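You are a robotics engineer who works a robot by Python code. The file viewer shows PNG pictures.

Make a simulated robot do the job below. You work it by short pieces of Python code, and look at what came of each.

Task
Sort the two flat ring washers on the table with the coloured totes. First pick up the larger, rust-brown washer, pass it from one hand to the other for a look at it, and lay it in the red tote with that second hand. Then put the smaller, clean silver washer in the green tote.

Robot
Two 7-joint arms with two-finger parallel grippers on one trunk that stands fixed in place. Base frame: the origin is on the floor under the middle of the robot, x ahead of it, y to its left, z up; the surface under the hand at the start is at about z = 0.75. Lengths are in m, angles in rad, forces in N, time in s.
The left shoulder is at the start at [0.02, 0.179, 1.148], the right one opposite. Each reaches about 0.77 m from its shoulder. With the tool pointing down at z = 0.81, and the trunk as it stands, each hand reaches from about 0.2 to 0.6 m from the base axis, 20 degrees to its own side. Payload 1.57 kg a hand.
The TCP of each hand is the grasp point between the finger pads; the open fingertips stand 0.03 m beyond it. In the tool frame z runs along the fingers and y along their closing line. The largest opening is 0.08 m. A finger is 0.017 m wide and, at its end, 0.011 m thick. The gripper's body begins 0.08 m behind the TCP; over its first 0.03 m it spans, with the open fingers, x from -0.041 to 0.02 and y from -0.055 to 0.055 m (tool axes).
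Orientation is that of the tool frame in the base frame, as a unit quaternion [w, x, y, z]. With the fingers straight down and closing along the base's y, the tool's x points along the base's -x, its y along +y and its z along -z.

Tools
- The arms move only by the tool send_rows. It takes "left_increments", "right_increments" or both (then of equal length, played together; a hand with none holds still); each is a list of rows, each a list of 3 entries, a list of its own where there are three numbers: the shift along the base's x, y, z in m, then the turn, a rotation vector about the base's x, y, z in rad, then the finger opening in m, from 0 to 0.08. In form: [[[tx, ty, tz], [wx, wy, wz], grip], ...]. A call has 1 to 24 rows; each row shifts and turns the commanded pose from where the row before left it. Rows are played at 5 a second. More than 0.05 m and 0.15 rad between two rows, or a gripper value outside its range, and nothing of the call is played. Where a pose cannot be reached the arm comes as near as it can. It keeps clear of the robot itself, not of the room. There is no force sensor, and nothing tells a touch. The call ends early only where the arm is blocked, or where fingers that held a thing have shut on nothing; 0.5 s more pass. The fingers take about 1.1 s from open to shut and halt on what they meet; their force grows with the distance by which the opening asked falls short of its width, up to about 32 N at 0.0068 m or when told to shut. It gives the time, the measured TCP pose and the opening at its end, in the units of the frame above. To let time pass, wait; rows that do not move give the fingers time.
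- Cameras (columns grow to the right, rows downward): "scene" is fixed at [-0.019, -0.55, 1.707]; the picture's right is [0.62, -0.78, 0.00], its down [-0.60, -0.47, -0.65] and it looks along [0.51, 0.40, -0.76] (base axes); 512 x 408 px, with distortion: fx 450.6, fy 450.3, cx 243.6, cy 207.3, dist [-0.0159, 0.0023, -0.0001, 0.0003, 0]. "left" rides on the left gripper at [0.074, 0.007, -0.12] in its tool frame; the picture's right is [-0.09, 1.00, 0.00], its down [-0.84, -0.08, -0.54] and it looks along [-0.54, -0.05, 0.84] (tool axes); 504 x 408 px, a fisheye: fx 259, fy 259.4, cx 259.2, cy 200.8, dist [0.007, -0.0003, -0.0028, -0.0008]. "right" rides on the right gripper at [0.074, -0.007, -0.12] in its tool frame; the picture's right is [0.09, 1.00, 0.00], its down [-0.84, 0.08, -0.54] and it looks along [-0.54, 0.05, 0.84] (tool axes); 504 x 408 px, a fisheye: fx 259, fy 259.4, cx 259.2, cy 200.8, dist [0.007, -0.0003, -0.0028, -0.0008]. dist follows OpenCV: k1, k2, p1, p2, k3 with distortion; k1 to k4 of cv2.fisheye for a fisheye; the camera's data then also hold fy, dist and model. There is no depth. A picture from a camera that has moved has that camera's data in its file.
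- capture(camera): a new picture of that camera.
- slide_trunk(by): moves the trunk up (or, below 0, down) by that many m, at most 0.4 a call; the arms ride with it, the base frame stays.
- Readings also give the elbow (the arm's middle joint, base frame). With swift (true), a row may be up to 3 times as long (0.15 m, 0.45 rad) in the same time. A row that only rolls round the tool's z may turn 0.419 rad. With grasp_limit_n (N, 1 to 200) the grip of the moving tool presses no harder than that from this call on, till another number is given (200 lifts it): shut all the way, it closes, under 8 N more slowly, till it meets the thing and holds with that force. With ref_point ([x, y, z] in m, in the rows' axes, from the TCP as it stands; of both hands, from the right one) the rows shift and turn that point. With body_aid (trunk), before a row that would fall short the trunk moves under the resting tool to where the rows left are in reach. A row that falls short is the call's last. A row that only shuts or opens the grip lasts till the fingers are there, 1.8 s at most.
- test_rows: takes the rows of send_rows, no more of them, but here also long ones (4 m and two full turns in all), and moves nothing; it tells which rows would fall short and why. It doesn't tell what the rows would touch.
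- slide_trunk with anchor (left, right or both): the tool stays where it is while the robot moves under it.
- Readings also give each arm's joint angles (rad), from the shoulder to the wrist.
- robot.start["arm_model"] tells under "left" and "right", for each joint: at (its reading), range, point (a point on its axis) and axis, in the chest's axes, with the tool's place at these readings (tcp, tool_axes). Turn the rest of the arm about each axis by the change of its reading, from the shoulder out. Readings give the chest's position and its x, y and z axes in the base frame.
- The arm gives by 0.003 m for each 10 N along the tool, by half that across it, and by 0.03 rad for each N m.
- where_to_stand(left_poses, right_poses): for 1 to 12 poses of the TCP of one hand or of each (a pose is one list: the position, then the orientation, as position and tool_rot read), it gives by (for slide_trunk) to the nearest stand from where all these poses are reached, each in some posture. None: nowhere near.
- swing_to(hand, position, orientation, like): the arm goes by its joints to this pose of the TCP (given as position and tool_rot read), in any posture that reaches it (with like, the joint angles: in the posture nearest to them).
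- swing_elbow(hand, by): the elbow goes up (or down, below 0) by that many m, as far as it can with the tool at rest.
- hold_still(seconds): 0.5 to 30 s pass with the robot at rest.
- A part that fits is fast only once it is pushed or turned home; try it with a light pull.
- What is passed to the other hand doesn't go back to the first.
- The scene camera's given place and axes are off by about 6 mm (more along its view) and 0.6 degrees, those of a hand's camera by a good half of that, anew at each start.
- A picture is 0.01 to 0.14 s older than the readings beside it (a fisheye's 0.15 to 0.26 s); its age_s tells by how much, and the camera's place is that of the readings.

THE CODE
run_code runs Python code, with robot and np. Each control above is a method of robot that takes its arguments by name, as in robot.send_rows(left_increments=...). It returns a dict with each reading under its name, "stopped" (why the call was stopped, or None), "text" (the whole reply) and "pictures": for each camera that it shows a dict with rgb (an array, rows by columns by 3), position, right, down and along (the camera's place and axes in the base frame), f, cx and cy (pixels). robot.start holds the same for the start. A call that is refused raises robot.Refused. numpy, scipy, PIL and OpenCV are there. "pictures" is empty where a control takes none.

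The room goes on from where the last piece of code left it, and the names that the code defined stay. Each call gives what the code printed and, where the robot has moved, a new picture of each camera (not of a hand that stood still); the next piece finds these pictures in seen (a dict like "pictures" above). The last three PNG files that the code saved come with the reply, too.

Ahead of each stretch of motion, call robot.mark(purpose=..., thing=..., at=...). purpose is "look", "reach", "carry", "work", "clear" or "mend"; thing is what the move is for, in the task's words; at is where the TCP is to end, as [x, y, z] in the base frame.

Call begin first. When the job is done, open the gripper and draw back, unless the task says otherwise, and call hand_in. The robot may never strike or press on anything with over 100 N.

Request:
begin()

```text
The code runs in /workdir/runs/start0.
clock: 0.0
left_position: [0.4585, 0.0531, 1.1263]
left_tool_rot: [0.0, 0.001, 1.0, 0.0]
left_grip_width: 0.0797
left_joint angles: [1.808, 0.293, -1.269, 1.199, -1.482, 1.995, -2.18]
left_elbow: [0.2953, 0.2344, 1.2248]
right_position: [0.4437, -0.3504, 1.1543]
right_tool_rot: [0.001, 0.0, 1.0, 0.0]
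right_grip_width: 0.0801
right_joint angles: [2.072, 0.876, -1.623, 1.11, -1.424, 2.011, -2.883]
right_elbow: [0.2028, -0.3872, 1.2471]
trunk travel left (down, up): [-0.201, 0.369]
chest position: [-0.0008, 0.0, 1.1481]
chest axes: [[1.0, 0.0, 0.0], [0.0, 1.0, 0.0], [0.0, 0.0, 1.0]]
at 0 s; pictures: scene, right, left
```

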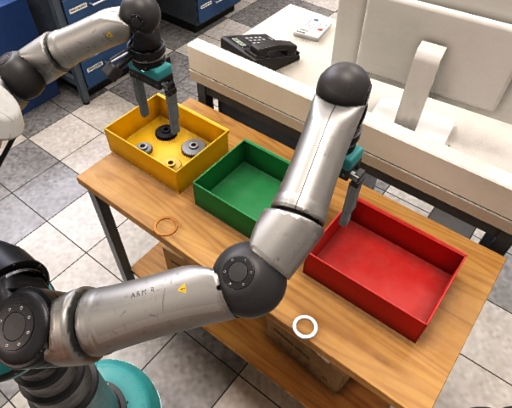

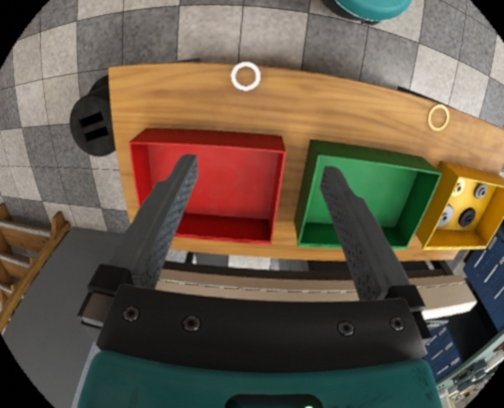

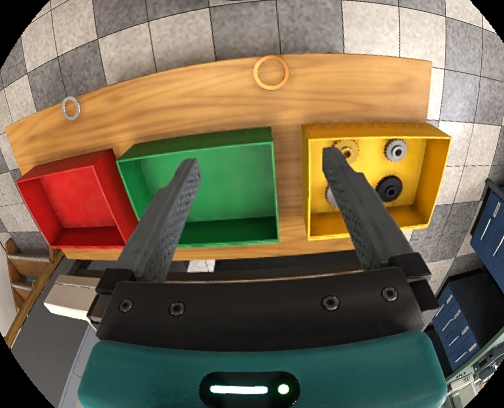

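```python
from PIL import Image
import cv2
S=robot.start
print(S.keys())
for k,p in S['pictures'].items():
    print(k,{a:(b if a!='rgb' else b.shape) for a,b in p.items()})
    Image.fromarray(p['rgb']).resize((p['rgb'].shape[1]*3,p['rgb'].shape[0]*3),Image.BICUBIC).save(k+'.png')
print(S['arm_model'])
print(S['text'])
```

```text
dict_keys(['stopped', 'text', 'clock', 'left_position', 'left_tool_rot', 'left_grip_width', 'left_joint angles', 'left_elbow', 'right_position', 'right_tool_rot', 'right_grip_width', 'right_joint angles', 'right_elbow', 'trunk travel left (down, up)', 'chest position', 'chest axes', 'pictures', 'arm_model'])
scene {'position': array([-0.019, -0.55 ,  1.707]), 'right': array([ 0.6204, -0.7843,  0.    ]), 'down': array([-0.5968, -0.4721, -0.6488]), 'along': array([ 0.5088,  0.4025, -0.761 ]), 'f': 450.6, 'cx': 243.6, 'cy': 207.3, 'fy': 450.3, 'dist': array([-0.0159,  0.0023, -0.0001,  0.0003,  0.    ]), 'model': 'radial', 'age_s': 0.103, 'rgb': (408, 512, 3)}
right {'position': array([ 0.3695, -0.3551,  1.2738]), 'right': array([-9.180e-02,  9.958e-01,  2.000e-04]), 'down': array([0.8374, 0.0771, 0.5411]), 'along': array([ 0.5388,  0.0499, -0.8409]), 'f': 259.0, 'cx': 259.2, 'cy': 200.8, 'fy': 259.4, 'dist': array([ 0.007 , -0.0003, -0.0028, -0.0008]), 'model': 'fisheye', 'age_s': 0.188, 'rgb': (408, 504, 3)}
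left {'position': array([0.3863, 0.0592, 1.2469]), 'right': array([ 0.0913,  0.9958, -0.0017]), 'down': array([ 0.8376, -0.0759,  0.541 ]), 'along': array([ 0.5386, -0.0508, -0.841 ]), 'f': 259.0, 'cx': 259.2, 'cy': 200.8, 'fy': 259.4, 'dist': array([ 0.007 , -0.0003, -0.0028, -0.0008]), 'model': 'fisheye', 'age_s': 0.237, 'rgb': (408, 504, 3)}
{'left': {'at': [1.80781, 0.29304, -1.26903, 1.19974, -1.48144, 1.99456, -2.18061], 'range': [[-1.15192, 2.96706], [-0.40143, 2.56563], [-2.56563, 2.56563], [0.03491, 2.51327], [-2.86234, 2.86234], [-2.00713, 2.00713], [-3.00197, 3.00197]], 'point': [[0.02, 0.1132, 0.0], [0.02, 0.1792, 0.0], [0.1013, 0.2045, 0.0196], [0.2966, 0.2374, 0.0755], [0.364, 0.1902, 0.1131], [0.4595, 0.0536, 0.1883], [0.4595, 0.0536, 0.1333]], 'axis': [[0.0, -1.0, 0.0], [-0.2348, 0.0, 0.972], [-0.9306, -0.2888, -0.2248], [0.3077, -0.2846, -0.9079], [-0.5223, 0.7471, -0.4111], [0.8196, 0.5729, -0.0001], [0.0001, 0.0, 1.0]], 'slides': [False, False, False, False, False, False, False], 'tcp': [0.4595, 0.0536, -0.0217], 'tool_axes': [[-1.0, -0.0003, 0.0001], [-0.0003, 1.0, 0.0], [-0.0001, 0.0, -1.0]]}, 'right': {'at': [2.07083, 0.87668, -1.62281, 1.11055, -1.42471, 2.00992, -2.88311], 'range': [[-1.15192, 2.96706], [-0.40143, 2.56563], [-2.56563, 2.56563], [0.03491, 2.51327], [-2.86234, 2.86234], [-2.00713, 2.00713], [-3.00197, 3.00197]], 'point': [[0.02, -0.1132, 0.0], [0.02, -0.1792, 0.0], [0.069, -0.2464, 0.0268], [0.2033, -0.3849, 0.0985], [0.284, -0.3926, 0.1388], [0.444, -0.3504, 0.2164], [0.4439, -0.3504, 0.1614]], 'axis': [[0.0, -1.0, 0.0], [0.4795, 0.0, -0.8775], [0.5614, -0.7686, 0.3068], [-0.4438, 0.0333, 0.8955], [0.8752, 0.2311, 0.4251], [-0.2553, 0.9669, 0.0001], [-0.0001, 0.0, -1.0]], 'slides': [False, False, False, False, False, False, False],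 'tcp': [0.4439, -0.3504, 0.0064], 'tool_axes': [[-1.0, 0.0003, 0.0001], [0.0003, 1.0, 0.0], [-0.0001, 0.0, -1.0]]}}
clock: 0.0
left_position: [0.4585, 0.0531, 1.1263]
left_tool_rot: [0.0, 0.001, 1.0, 0.0]
left_grip_width: 0.0797
left_joint angles: [1.808, 0.293, -1.269, 1.199, -1.482, 1.995, -2.18]
left_elbow: [0.2953, 0.2344, 1.2248]
right_position: [0.4437, -0.3504, 1.1543]
right_tool_rot: [0.001, 0.0, 1.0, 0.0]
right_grip_width: 0.0801
right_joint angles: [2.072, 0.876, -1.623, 1.11, -1.424, 2.011, -2.883]
right_elbow: [0.2028, -0.3872, 1.2471]
trunk travel left (down, up): [-0.201, 0.369]
chest position: [-0.0008, 0.0, 1.1481]
chest axes: [[1.0, 0.0, 0.0], [0.0, 1.0, 0.0], [0.0, 0.0, 1.0]]
at 0 s; pictures: scene.png, right.png, left.png
```

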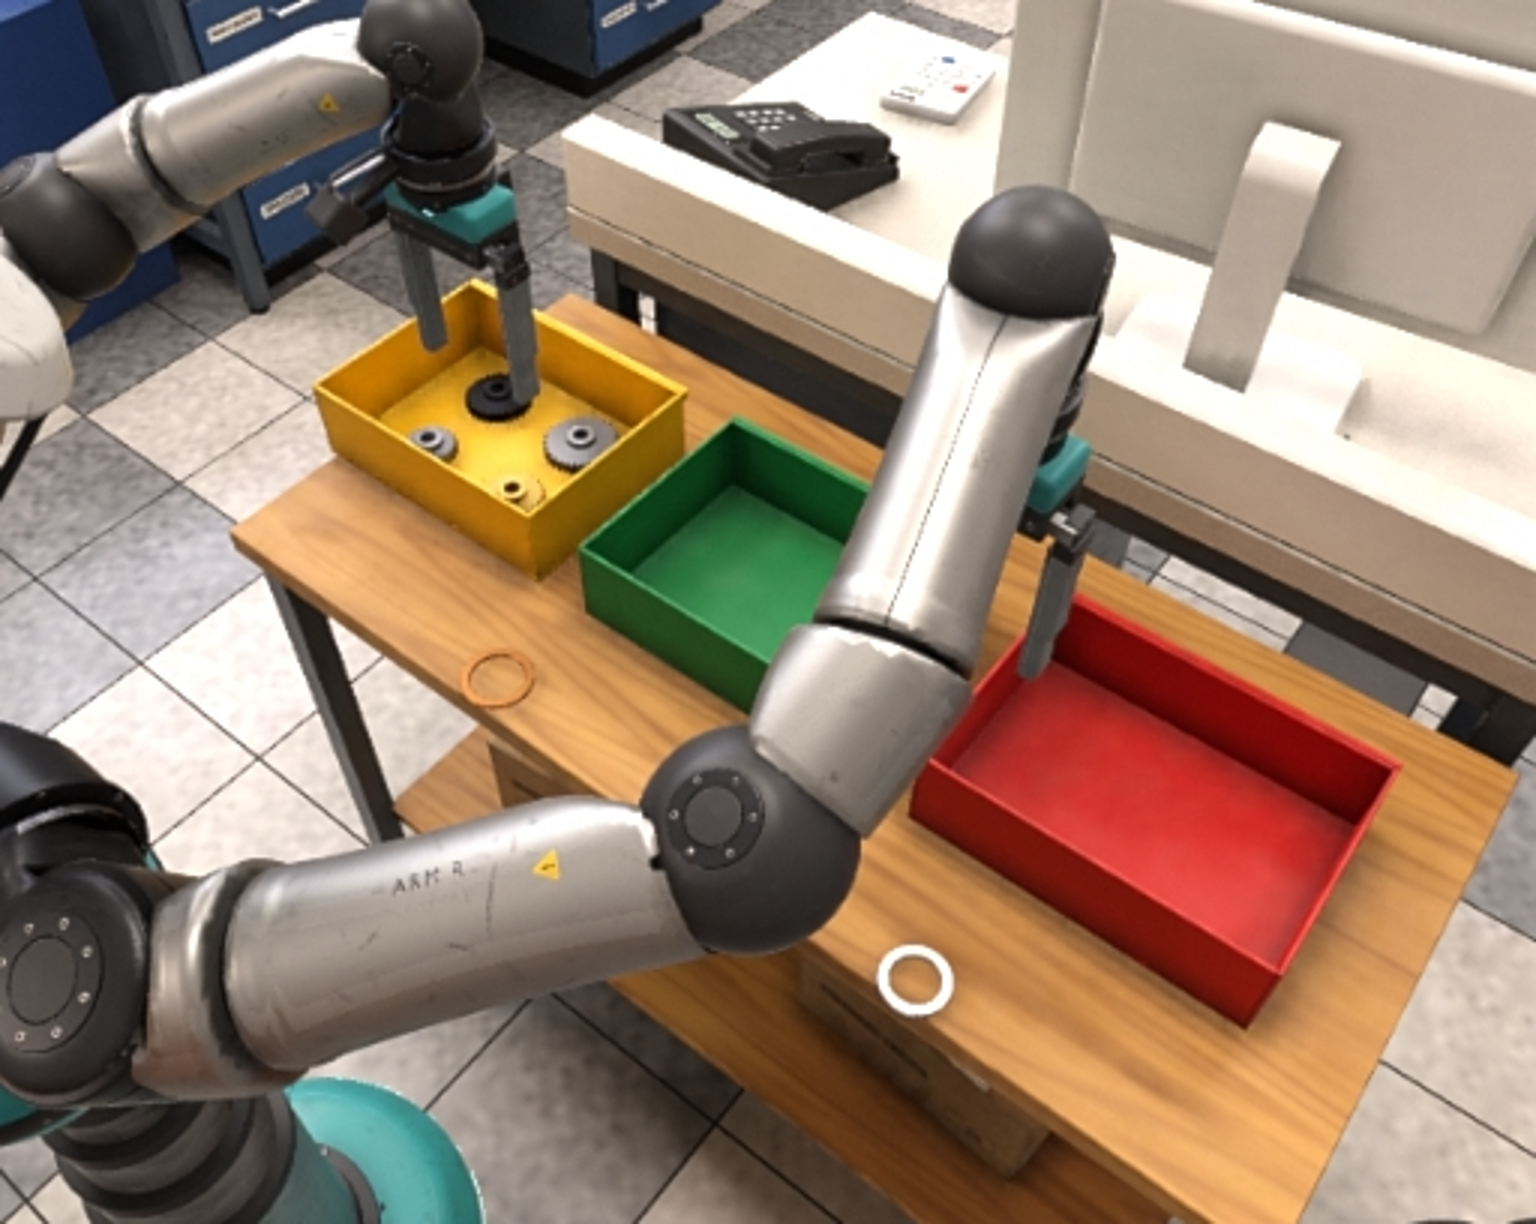

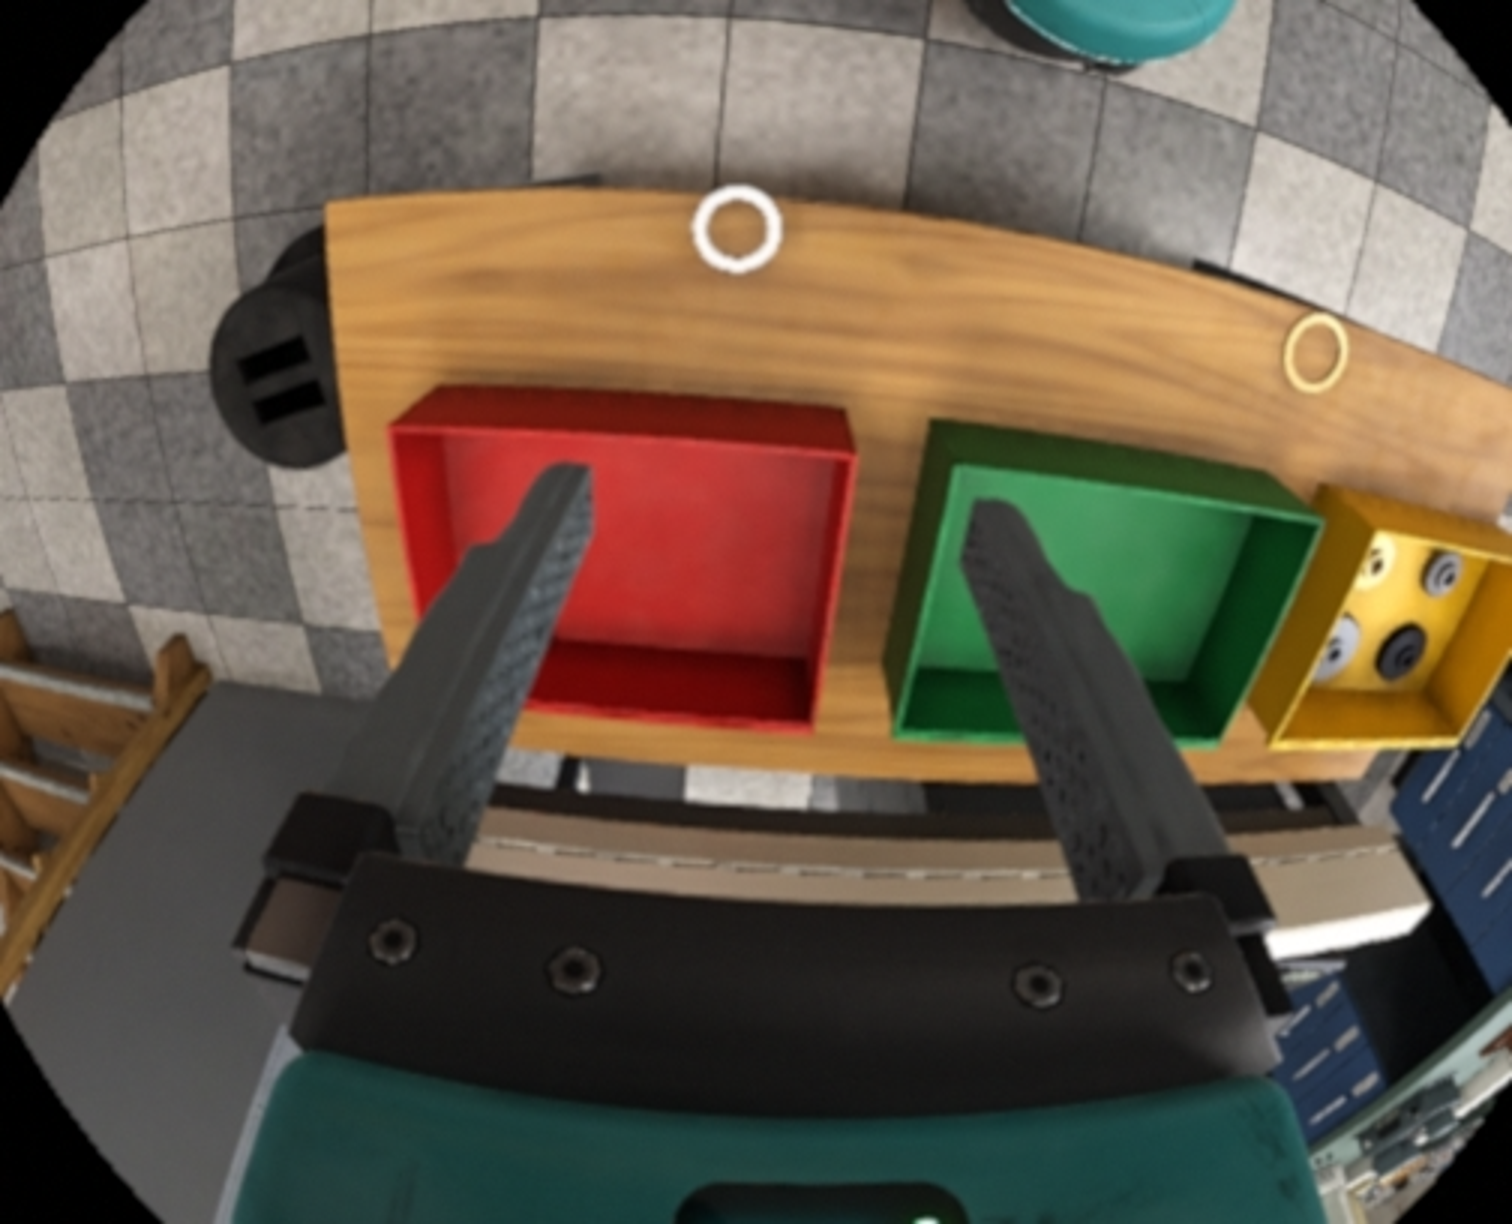

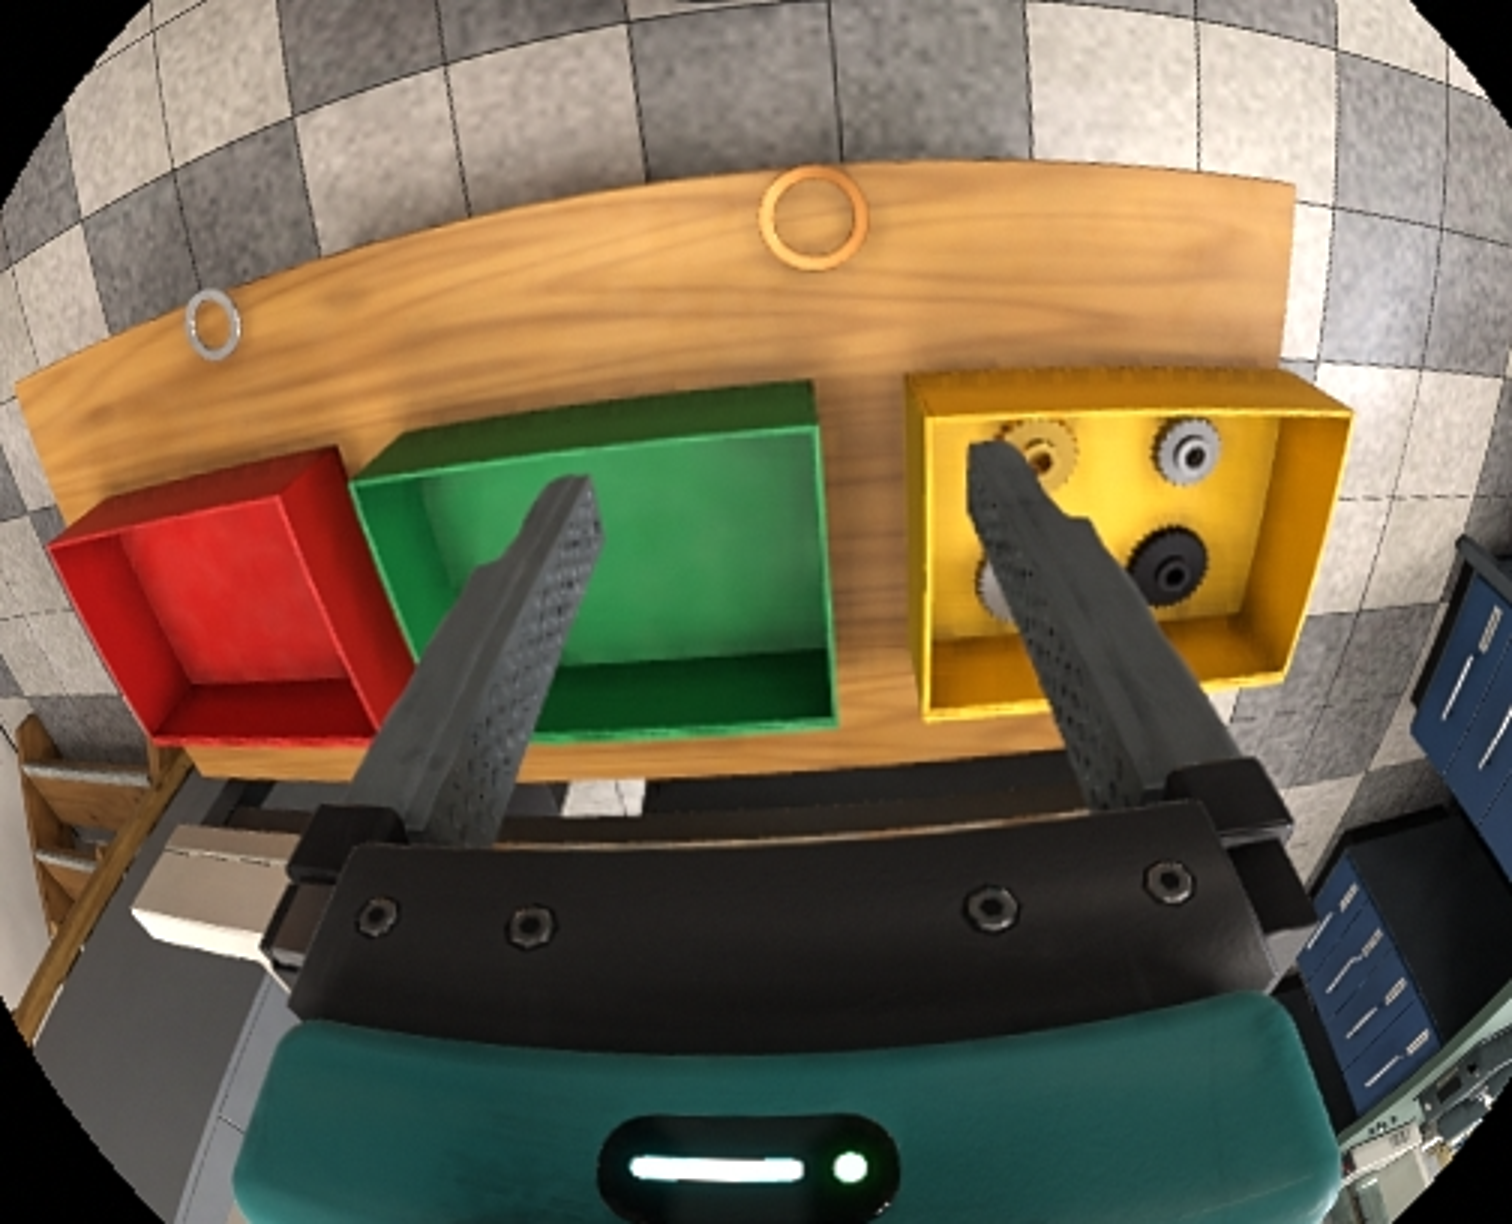

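```python
from scipy.spatial.transform import Rotation as Rot
from scipy.optimize import least_squares
def KD(p):
    return np.array([[p['f'],0,p['cx']],[0,p['fy'],p['cy']],[0,0,1.]]),np.array(p['dist'],float)
def Rm(p): return np.stack([p['right'],p['down'],p['along']],1)
def ray(p,uv):
    K,D=KD(p); uv=np.array(uv,float).reshape(-1,1,2)
    if p['model']=='fisheye': n=cv2.fisheye.undistortPoints(uv,K,D)
    else: n=cv2.undistortPoints(uv,K,D)
    n=np.c_[n.reshape(-1,2),np.ones(len(n))]@Rm(p).T
    n/=np.linalg.norm(n,axis=1)[:,None]
    return n[0] if len(n)==1 else n
def proj(p,X):
    X=np.array(X,float).reshape(-1,3); c=(X-p['position'])@Rm(p); K,D=KD(p)
    if p['model']=='fisheye':
        r=np.hypot(c[:,0],c[:,1]); th=np.arctan2(r,c[:,2]); td=th*(1+D[0]*th**2+D[1]*th**4+D[2]*th**6+D[3]*th**8)
        return np.c_[K[0,0]*td*c[:,0]/r+K[0,2],K[1,1]*td*c[:,1]/r+K[1,2]]
    return cv2.projectPoints(c,np.zeros(3),np.zeros(3),K,D)[0].reshape(-1,2)
def onz(p,uv,z):
    d=ray(p,uv); return p['position']+d*((z-p['position'][2])/d[...,2])[...,None]
def tri(obs):
    A=np.zeros((3,3));b=np.zeros(3)
    for p,uv in obs:
        d=ray(p,uv);M=np.eye(3)-np.outer(d,d);A+=M;b+=M@p['position']
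    X=np.linalg.solve(A,b)
    return X,[np.round(proj(p,X)[0]-uv,1) for p,uv in obs]
def crop(p,c,r,k,name=None):
    x0,y0=int(c[0]-r),int(c[1]-r)
    im=Image.fromarray(p['rgb']).crop((x0,y0,x0+2*r,y0+2*r)).resize((2*r*k,2*r*k),Image.BICUBIC)
    if name: im.save(name)
    return im
P0=S['pictures'];sc,L,R=P0['scene'],P0['left'],P0['right']
f3=lambda u,v:((u+.5)/3-.5,(v+.5)/3-.5)
np.set_printoptions(precision=4,suppress=True)
pts={'rust':[(sc,f3(498,679)),(L,f3(814,218)),(R,f3(1315,352))],
'silver':[(sc,f3(915,980)),(L,f3(213,325)),(R,f3(737,228))],
'tableNL':[(sc,f3(232,530)),(L,f3(1296,184))],
'tableNR':[(R,f3(326,204)),(L,f3(16,384))],
'red NL top':[(sc,f3(931,762)),(L,f3(279,494)),(R,f3(855,456))],
'red NR top':[(sc,f3(1281,976)),(L,f3(50,547)),(R,f3(390,428))],
'red FR top':[(sc,f3(1399,767)),(L,f3(151,742))],
'red FL top':[(R,f3(814,728)),(sc,f3(1076,593))],
'green NL top':[(sc,f3(581,547)),(L,f3(818,427)),(R,f3(1323,522))],
'green FL top':[(sc,f3(735,418)),(L,f3(837,724)),(R,f3(1218,745))],
'green NR top':[(L,f3(352,486)),(R,f3(954,465))],
}
for k,o in pts.items(): print(k,*tri(o))
ims=[crop(p,uv,26,9) for k in('rust','silver') for p,uv in pts[k]]
W=Image.new('RGB',(468*3,468*2))
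for i,im in enumerate(ims):W.paste(im,(468*(i%3),468*(i//3)))
W.save('z.png')
```

```text
rust [0.4296 0.0741 0.7582] [array([-1.2,  1.2]), array([-1. ,  2.2]), array([0.8, 0.4])]
silver [ 0.4198 -0.3754  0.7539] [array([-1.3,  1.9]), array([-0.8,  1.9]), array([1. , 0.7])]
tableNL [0.3939 0.3925 0.7809] [array([-1.2, -0.4]), array([-1.4,  0.5])]
tableNR [ 0.3978 -0.686   0.7338] [array([ 0. , -0.6]), array([0.1, 0.4])]
red NL top [ 0.5413 -0.2954  0.8336] [array([-3.1,  1.6]), array([-0.3,  3.4]), array([-1.6, -0.1])]
red NR top [ 0.5412 -0.5884  0.8351] [array([-1.3,  2.3]), array([-0.5,  1.8]), array([0.8, 0.5])]
red FR top [ 0.7592 -0.588   0.8387] [array([-1.4,  2.3]), array([0. , 2.1])]
red FL top [ 0.8265 -0.2828  0.7694] [array([-0.4,  2.4]), array([-1.4,  1.9])]
green NL top [0.5388 0.0651 0.8422] [array([-1.4,  1.8]), array([-0.8,  3.4]), array([0.6, 0.2])]
green FL top [0.7602 0.0662 0.8381] [array([-1. ,  2.1]), array([0.2, 2.9]), array([0.1, 0.2])]
green NR top [ 0.5389 -0.2301  0.8334] [array([0.1, 0.7]), array([ 0.1, -0.7])]
at 0 s; pictures: z.png
```

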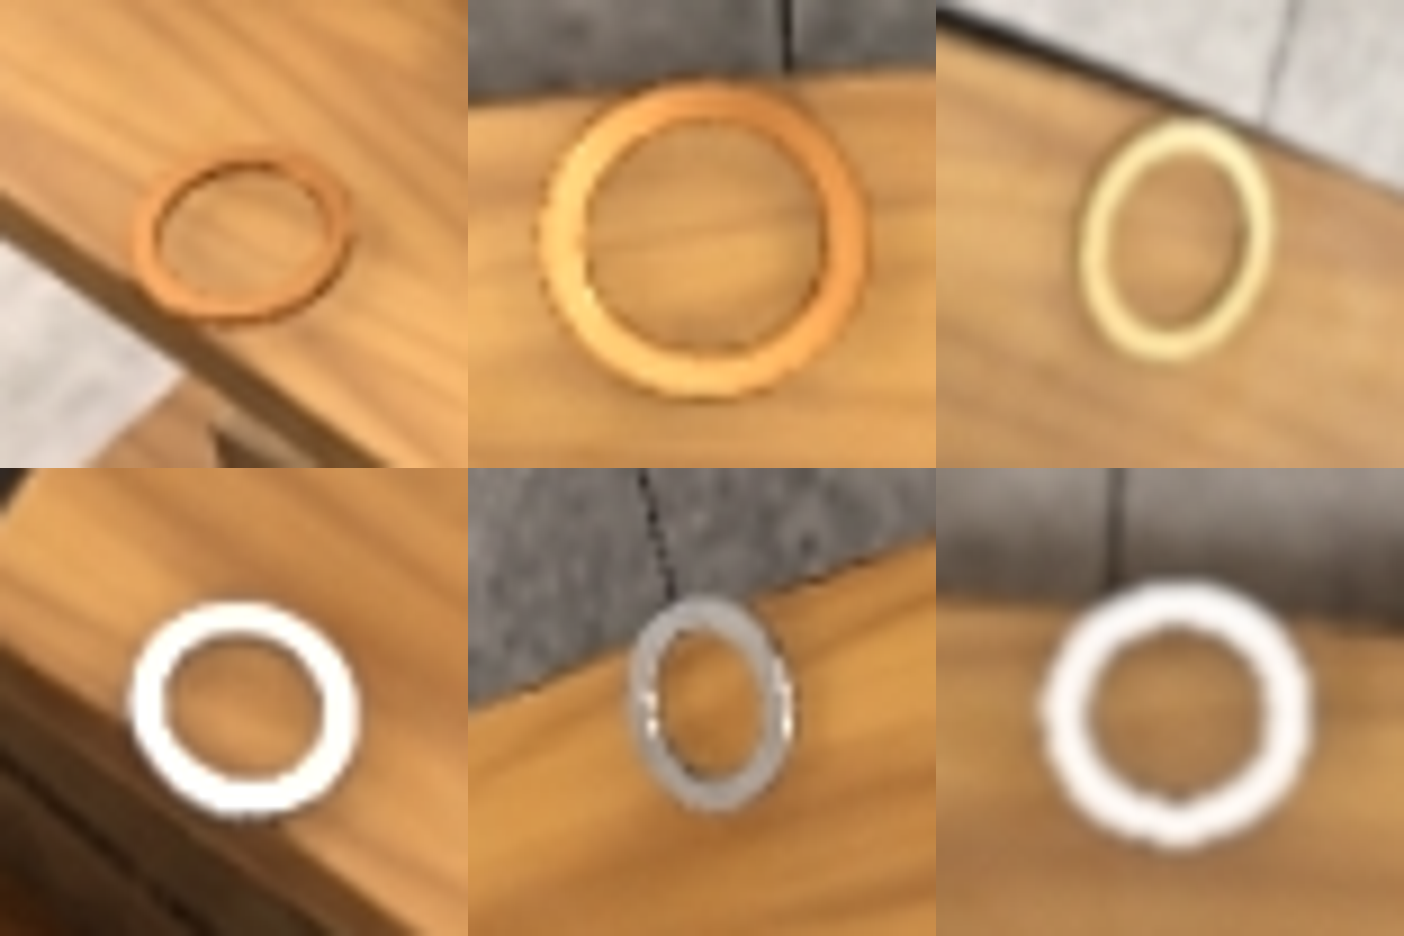

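```python
def avgcap(cam,n=6):
    ps=[robot.capture(camera=cam)['pictures'][cam] for _ in range(n)]
    p=dict(ps[-1]); p['rgb']=np.mean([q['rgb'].astype(float) for q in ps],0).round().astype(np.uint8)
    return p,ps
r=robot.capture(camera='left'); print(r['text'])
print({k:v for k,v in r['pictures']['left'].items() if k!='rgb'}, np.abs(r['pictures']['left']['rgb'].astype(float)-L['rgb']).mean())
def q2R(q): return Rot.from_quat([q[1],q[2],q[3],q[0]]).as_matrix()
def R2q(M):
    q=Rot.from_matrix(M).as_quat(); return [float(q[3]),float(q[0]),float(q[1]),float(q[2])]
from PIL import ImageDraw
def overlay(p,c,r,k,lines,col='red'):
    im=crop(p,c,r,k); d=ImageDraw.Draw(im); o=np.array([int(c[0]-r),int(c[1]-r)])
    for X in lines:
        uv=(proj(p,X)-o+.5)*k-.5
        d.line([tuple(a) for a in uv],fill=col,width=1)
    return im
def fingerlines(pos,M,w):
    out=[]
    for s in(-1,1):
        y=s*w/2
        out.append(np.array([[-.0085,y,0],[-.0085,y,.03],[.0085,y,.03],[.0085,y,0],[-.0085,y,0]])@M.T+pos)
        out.append(np.array([[.0085,y,.03],[.0085,y+s*.011,.03],[.0085,y+s*.011,0]])@M.T+pos)
    return out
W=Image.new('RGB',(600*3,1200))
for j,(h,p) in enumerate((('left',L),('right',R))):
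    fl=fingerlines(np.array(S[h+'_position']),q2R(S[h+'_tool_rot']),.08)
    W.paste(overlay(p,(182,178),30,10,fl),(0,600*j));W.paste(overlay(p,(338,178),30,10,fl),(600,600*j))
    W.paste(overlay(sc,proj(sc,S[h+'_position'])[0]-[0,15],50,6,fl),(1200,600*j))
W.save('z.png')
```

```text
taken
{'position': array([0.3863, 0.0592, 1.2469]), 'right': array([ 0.0913,  0.9958, -0.0017]), 'down': array([ 0.8376, -0.0759,  0.541 ]), 'along': array([ 0.5386, -0.0508, -0.841 ]), 'f': 259.0, 'cx': 259.2, 'cy': 200.8, 'fy': 259.4, 'dist': array([ 0.007 , -0.0003, -0.0028, -0.0008]), 'model': 'fisheye', 'age_s': 0.237} 0.851370409274821
at 0 s; pictures: z.png
```

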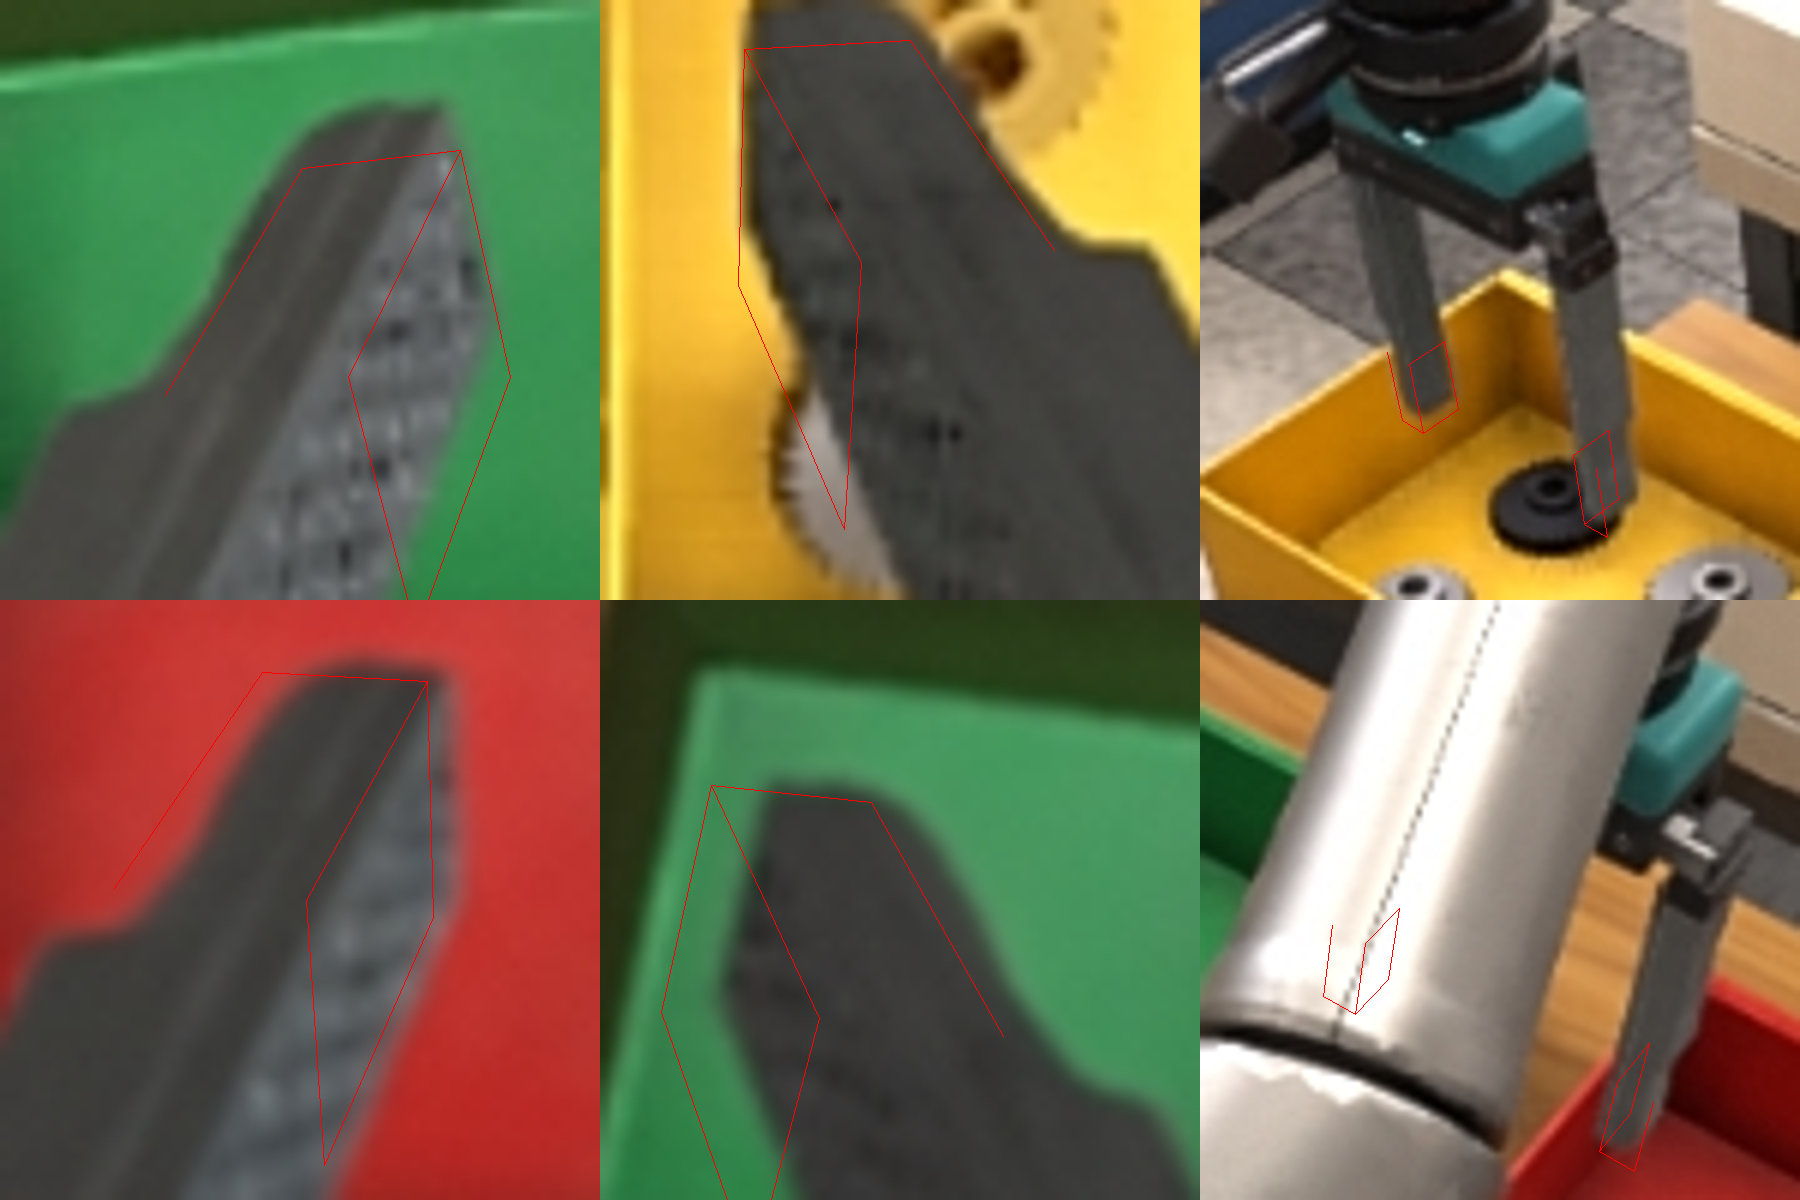

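```python
AM=S['arm_model'];CH=np.array(S['chest position'])
def fk(h,q,full=False):
    m=AM[h];M=np.eye(3);t=np.zeros(3);P=[]
    for i in range(7):
        a=np.array(m['axis'][i]);a/=np.linalg.norm(a);p=np.array(m['point'][i])
        P.append(M@p+t+CH)
        Ri=Rot.from_rotvec(a*(q[i]-m['at'][i])).as_matrix()
        t=M@(p-Ri@p)+t;M=M@Ri
    out=(M@np.array(m['tcp'])+t+CH,M@np.array(m['tool_axes']).T)
    return out+(np.array(P),) if full else out
def ik(h,pos,M,q0,w=0.003):
    rg=np.array(AM[h]['range'])
    def f(q):
        p,N=fk(h,q);return np.r_[(p-pos)*3,Rot.from_matrix(N@M.T).as_rotvec(),w*(q-q0)]
    s=least_squares(f,np.clip(q0,rg[:,0]+.021,rg[:,1]-.021),bounds=(rg[:,0]+.02,rg[:,1]-.02))
    return s.x,np.linalg.norm(s.fun[:6])
Rx=lambda d:Rot.from_euler('x',d,degrees=True).as_matrix()
Ry=lambda d:Rot.from_euler('y',d,degrees=True).as_matrix()
Rz=lambda d:Rot.from_euler('z',d,degrees=True).as_matrix()
DOWN=np.diag([-1.,1,-1])
def long_rows(p,M,poses):
    rows=[]
    for p2,M2,g in poses:
        rows.append([list(map(float,np.array(p2)-p)),list(map(float,Rot.from_matrix(M2@M.T).as_rotvec())),g]);p=np.array(p2);M=M2
    return rows
pL,ML=np.array(S['left_position']),q2R(S['left_tool_rot']);pR,MR=np.array(S['right_position']),q2R(S['right_tool_rot'])
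qL=np.array(S['left_joint angles']);qR=np.array(S['right_joint angles'])
qg,e=ik('left',[.43,.074,.781],DOWN,qL);print('grasp',qg,e)
H=np.array([.42,-.06,1.0])
for roll in(-90,-45,0,45,90,135):
    M=Ry(roll)@Rx(-90)@DOWN
    q,e=ik('left',H-M[:,2]*.028,M,qg);print('L',roll,M[:,0],q,round(e,4),fk('left',q,1)[2][3])
for roll in(-90,-45,0,45,90,135):
    M=Ry(roll)@Rx(90)@DOWN
    q,e=ik('right',H-M[:,2]*.028,M,qR);print('R',roll,M[:,0],q,round(e,4),fk('right',q,1)[2][3])
for lean in(15,20,25,30):
  for yaw in (0,-18):
    M=Rz(yaw)@Ry(-lean)@DOWN
    q,e=ik('right',np.array([.60,-.375,.76])-M[:,2]*.027,M,qR);print('red',lean,yaw,q,round(e,4))
for lean in(5,10,15,20):
    M=Ry(-lean)@DOWN
    q,e=ik('right',np.array([.595,-.15,.758])-M[:,2]*.028,M,qR);print('green',lean,q,round(e,4))
```

```text
grasp [ 1.1928  0.4711 -1.5517  1.4787 -1.8952  1.3905 -2.1078] 1.6381062731617326e-05
L -90 [-0.  0. -1.] [ 1.4431  0.7424 -1.898   1.6209 -2.7872 -0.7514 -2.1881] 0.0 [0.2489 0.3563 1.1094]
L -45 [-0.7071  0.     -0.7071] [ 0.4615  0.2352 -0.2369  1.9387 -1.5709  1.2844 -2.982 ] 0.2456 [0.1707 0.2406 0.9055]
L 0 [-1.  0.  0.] [ 0.5689  0.4517 -0.5264  1.6211 -1.0825  1.0777 -2.7714] 0.0 [0.1844 0.2935 0.9354]
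L 45 [-0.7071  0.      0.7071] [ 0.6318  0.5341 -0.6582  1.6211 -0.9548  0.9868 -2.0512] 0.0 [0.1906 0.3125 0.952 ]
L 90 [-0.  0.  1.] [ 0.735   0.6265 -0.8446  1.621  -0.7696  0.8837 -1.3756] 0.0 [0.1997 0.3328 0.9765]
L 135 [0.7071 0.     0.7071] [ 0.8793  0.706  -1.0763  1.621  -0.5313  0.7934 -0.7495] 0.0 [0.2109 0.3491 1.0069]
R -90 [-0.  0. -1.] [ 1.6971  0.892  -2.3012  1.5309 -2.6573 -1.1193 -2.2788] 0.0001 [ 0.2193 -0.3926  1.1544]
R -45 [-0.7071  0.     -0.7071] [ 0.5139 -0.0117  0.4175  1.8555 -1.5257  1.9871 -2.982 ] 0.2643 [ 0.1851 -0.1874  0.9072]
R 0 [-1.  0.  0.] [ 0.5809  0.7633 -0.539   1.5295 -0.7207  1.2216 -2.982 ] 0.0 [ 0.1606 -0.37    0.9772]
R 45 [-0.7071  0.      0.7071] [ 1.1516  0.9992 -1.4765  1.5291 -0.0588  1.0436 -2.6664] 0.0 [ 0.1859 -0.4088  1.0768]
R 90 [-0.  0.  1.] [ 1.292   0.9986 -1.6797  1.529   0.0683  1.044  -1.9755] 0.0 [ 0.1928 -0.4088  1.0952]
R 135 [0.7071 0.     0.7071] [ 1.4233  0.9836 -1.8716  1.529   0.1901  1.0542 -1.2805] 0.0 [ 0.1999 -0.4066  1.1128]
red 15 0 [ 1.3202  0.6835 -1.7231  0.7646 -1.5716  0.9202 -2.982 ] 0.1086
red 15 -18 [ 1.2717  0.4445 -1.5663  0.2763 -1.5701  1.004  -2.982 ] 0.031
red 20 0 [ 1.3078  0.718  -1.7329  0.8038 -1.5716  0.8242 -2.982 ] 0.0732
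red 20 -18 [ 1.2803  0.5456 -1.6796  0.4901 -1.567   0.8938 -2.8345] 0.0001
red 25 0 [ 1.2929  0.7536 -1.7446  0.8438 -1.5717  0.7207 -2.982 ] 0.0409
red 25 -18 [ 1.2833  0.6697 -1.719   0.7577 -1.723   0.7914 -2.6062] 0.0
red 30 0 [ 1.2748  0.7888 -1.7573  0.8822 -1.5723  0.6098 -2.982 ] 0.0119
red 30 -18 [ 1.2658  0.7433 -1.7216  0.9185 -1.907   0.7167 -2.414 ] 0.0
green 5 [ 1.3057  0.0468 -1.6342  0.2032 -1.5682  1.1924 -2.9739] 0.0355
green 10 [ 1.3182  0.1751 -1.7065  0.4782 -1.5874  1.1021 -2.8054] 0.0001
green 15 [ 1.3245  0.3167 -1.7229  0.7816 -1.7188  1.0159 -2.5965] 0.0
green 20 [ 1.3138  0.4015 -1.7228  0.9644 -1.8632  0.9498 -2.44  ] 0.0
at 0 s; pictures: none, as the robot has not moved
```

```python
from scipy.spatial.transform import Slerp
CH=np.array([0,0,1.148])
cmd={h:[np.array(AM[h]['tcp'])+CH,DOWN.copy(),0.08] for h in('left','right')}
def prof(n,a=.3):
    t=(np.arange(n)+.5)/n;v=np.minimum(1,np.minimum(t,1-t)/a);return np.cumsum(v)/v.sum()
def bez(P,s):
    P=[np.array(p,float) for p in P]
    while len(P)>1:P=[(1-s)*a+s*b for a,b in zip(P,P[1:])]
    return P[0]
def path(h,p1,M1=None,g1=None,n=8,via=(),rs=(0,1),gs=(0,1)):
    p0,M0,g0=cmd[h];M1=M0 if M1 is None else M1;g1=g0 if g1 is None else g1
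    C=np.array([bez([p0,*via,p1],s) for s in np.linspace(0,1,200)]);d=np.r_[0,np.cumsum(np.linalg.norm(np.diff(C,axis=0),axis=1)+1e-12)];d/=d[-1]
    rv=Rot.from_matrix(M1@M0.T).as_rotvec();out=[]
    for s in prof(n):
        u=np.clip((s-rs[0])/(rs[1]-rs[0]),0,1);v=np.clip((s-gs[0])/(gs[1]-gs[0]),0,1)
        out.append((np.array([np.interp(s,d,C[:,i]) for i in range(3)]),Rot.from_rotvec(rv*u).as_matrix()@M0,float(np.clip(g0+(g1-g0)*v,0,.08))))
    return out
def mk(**ps):
    kw={}
    for h,P in ps.items():
        rows=long_rows(cmd[h][0],cmd[h][1],P);kw[h+'_increments']=rows
        print(h,len(rows),'max step',round(max(np.linalg.norm(r[0]) for r in rows),4),round(max(np.linalg.norm(r[1]) for r in rows),3))
    return kw
def test(**ps): print(robot.test_rows(**mk(**ps))['text'])
def go(opt={},**ps):
    global last
    last=robot.send_rows(**mk(**ps),**opt)
    for h,P in ps.items():
        cmd[h]=list(P[-1]);print(h,'cmd',cmd[h][0],'err',np.array(last[h+'_position'])-cmd[h][0],Rot.from_matrix(q2R(last[h+'_tool_rot'])@cmd[h][1].T).as_rotvec())
    print(last['stopped'],last['text']);return last
P=path('left',[.429,.074,.822],n=10)
test(left=P)
robot.mark(purpose='reach',thing='rust-brown washer',at=[.429,.074,.782])
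r1=go(left=P)
```

```text
left 10 max step 0.0438 0.0
every row is in reach
left 10 max step 0.0438 0.0
left cmd [0.429 0.074 0.822] err [ 0.0005 -0.0005  0.001 ] [ 0.     0.    -0.002]
None clock: 2.5
left_position: [0.4295, 0.0735, 0.823]
left_tool_rot: [0.0, 0.001, 1.0, 0.0]
left_grip_width: 0.0797
left_joint angles: [1.393, 0.496, -1.71, 1.559, -1.728, 1.347, -2.049]
left_elbow: [0.2866, 0.2907, 1.0974]
right_position: [0.4437, -0.3504, 1.1544]
right_tool_rot: [0.001, 0.0, 1.0, 0.0]
right_grip_width: 0.0801
right_joint angles: [2.072, 0.876, -1.623, 1.11, -1.424, 2.011, -2.883]
right_elbow: [0.2028, -0.3872, 1.2471]
left joints allow a turn about the tool's z of: [0.873, -5.411]
trunk travel left (down, up): [-0.201, 0.369]
chest position: [-0.0008, 0.0, 1.1478]
chest axes: [[1.0, 0.0, 0.0], [0.0, 1.0, 0.0], [0.0, 0.0, 1.0]]
at 2 s; pictures: scene, left
```

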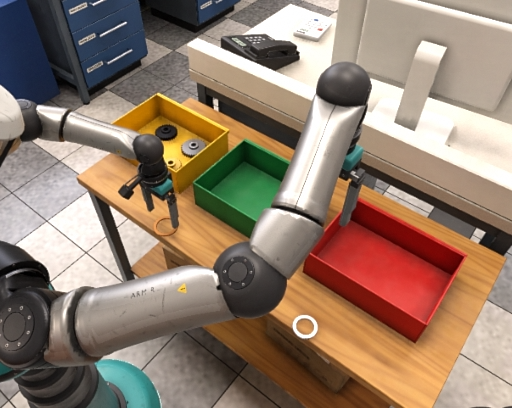

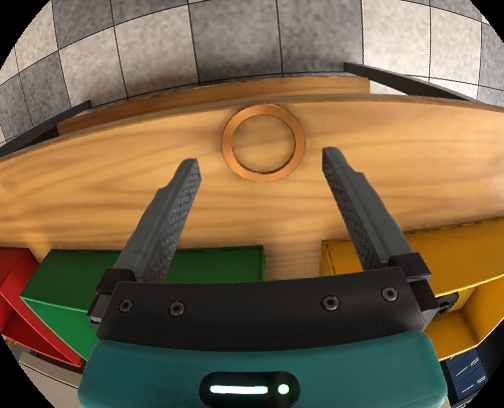

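```python
L1=seen['left'];sc1=seen['scene']
print({k:v for k,v in L1.items() if k!='rgb'})
crop(L1,(262,150),90,8,'z.png')
Image.fromarray(L1['rgb']).resize((1512,1224),Image.BICUBIC).save('l.png')
crop(sc1,(160,200),50,10,'s.png')
```

```text
{'position': array([0.3557, 0.0799, 0.9432]), 'right': array([0.0917, 0.9958, 0.0008]), 'down': array([ 0.8377, -0.0776,  0.5405]), 'along': array([ 0.5384, -0.0489, -0.8413]), 'f': 259.0, 'cx': 259.2, 'cy': 200.8, 'fy': 259.4, 'dist': array([ 0.007 , -0.0003, -0.0028, -0.0008]), 'model': 'fisheye', 'age_s': 0.24}
at 2 s; pictures: z.png, l.png, s.png
```

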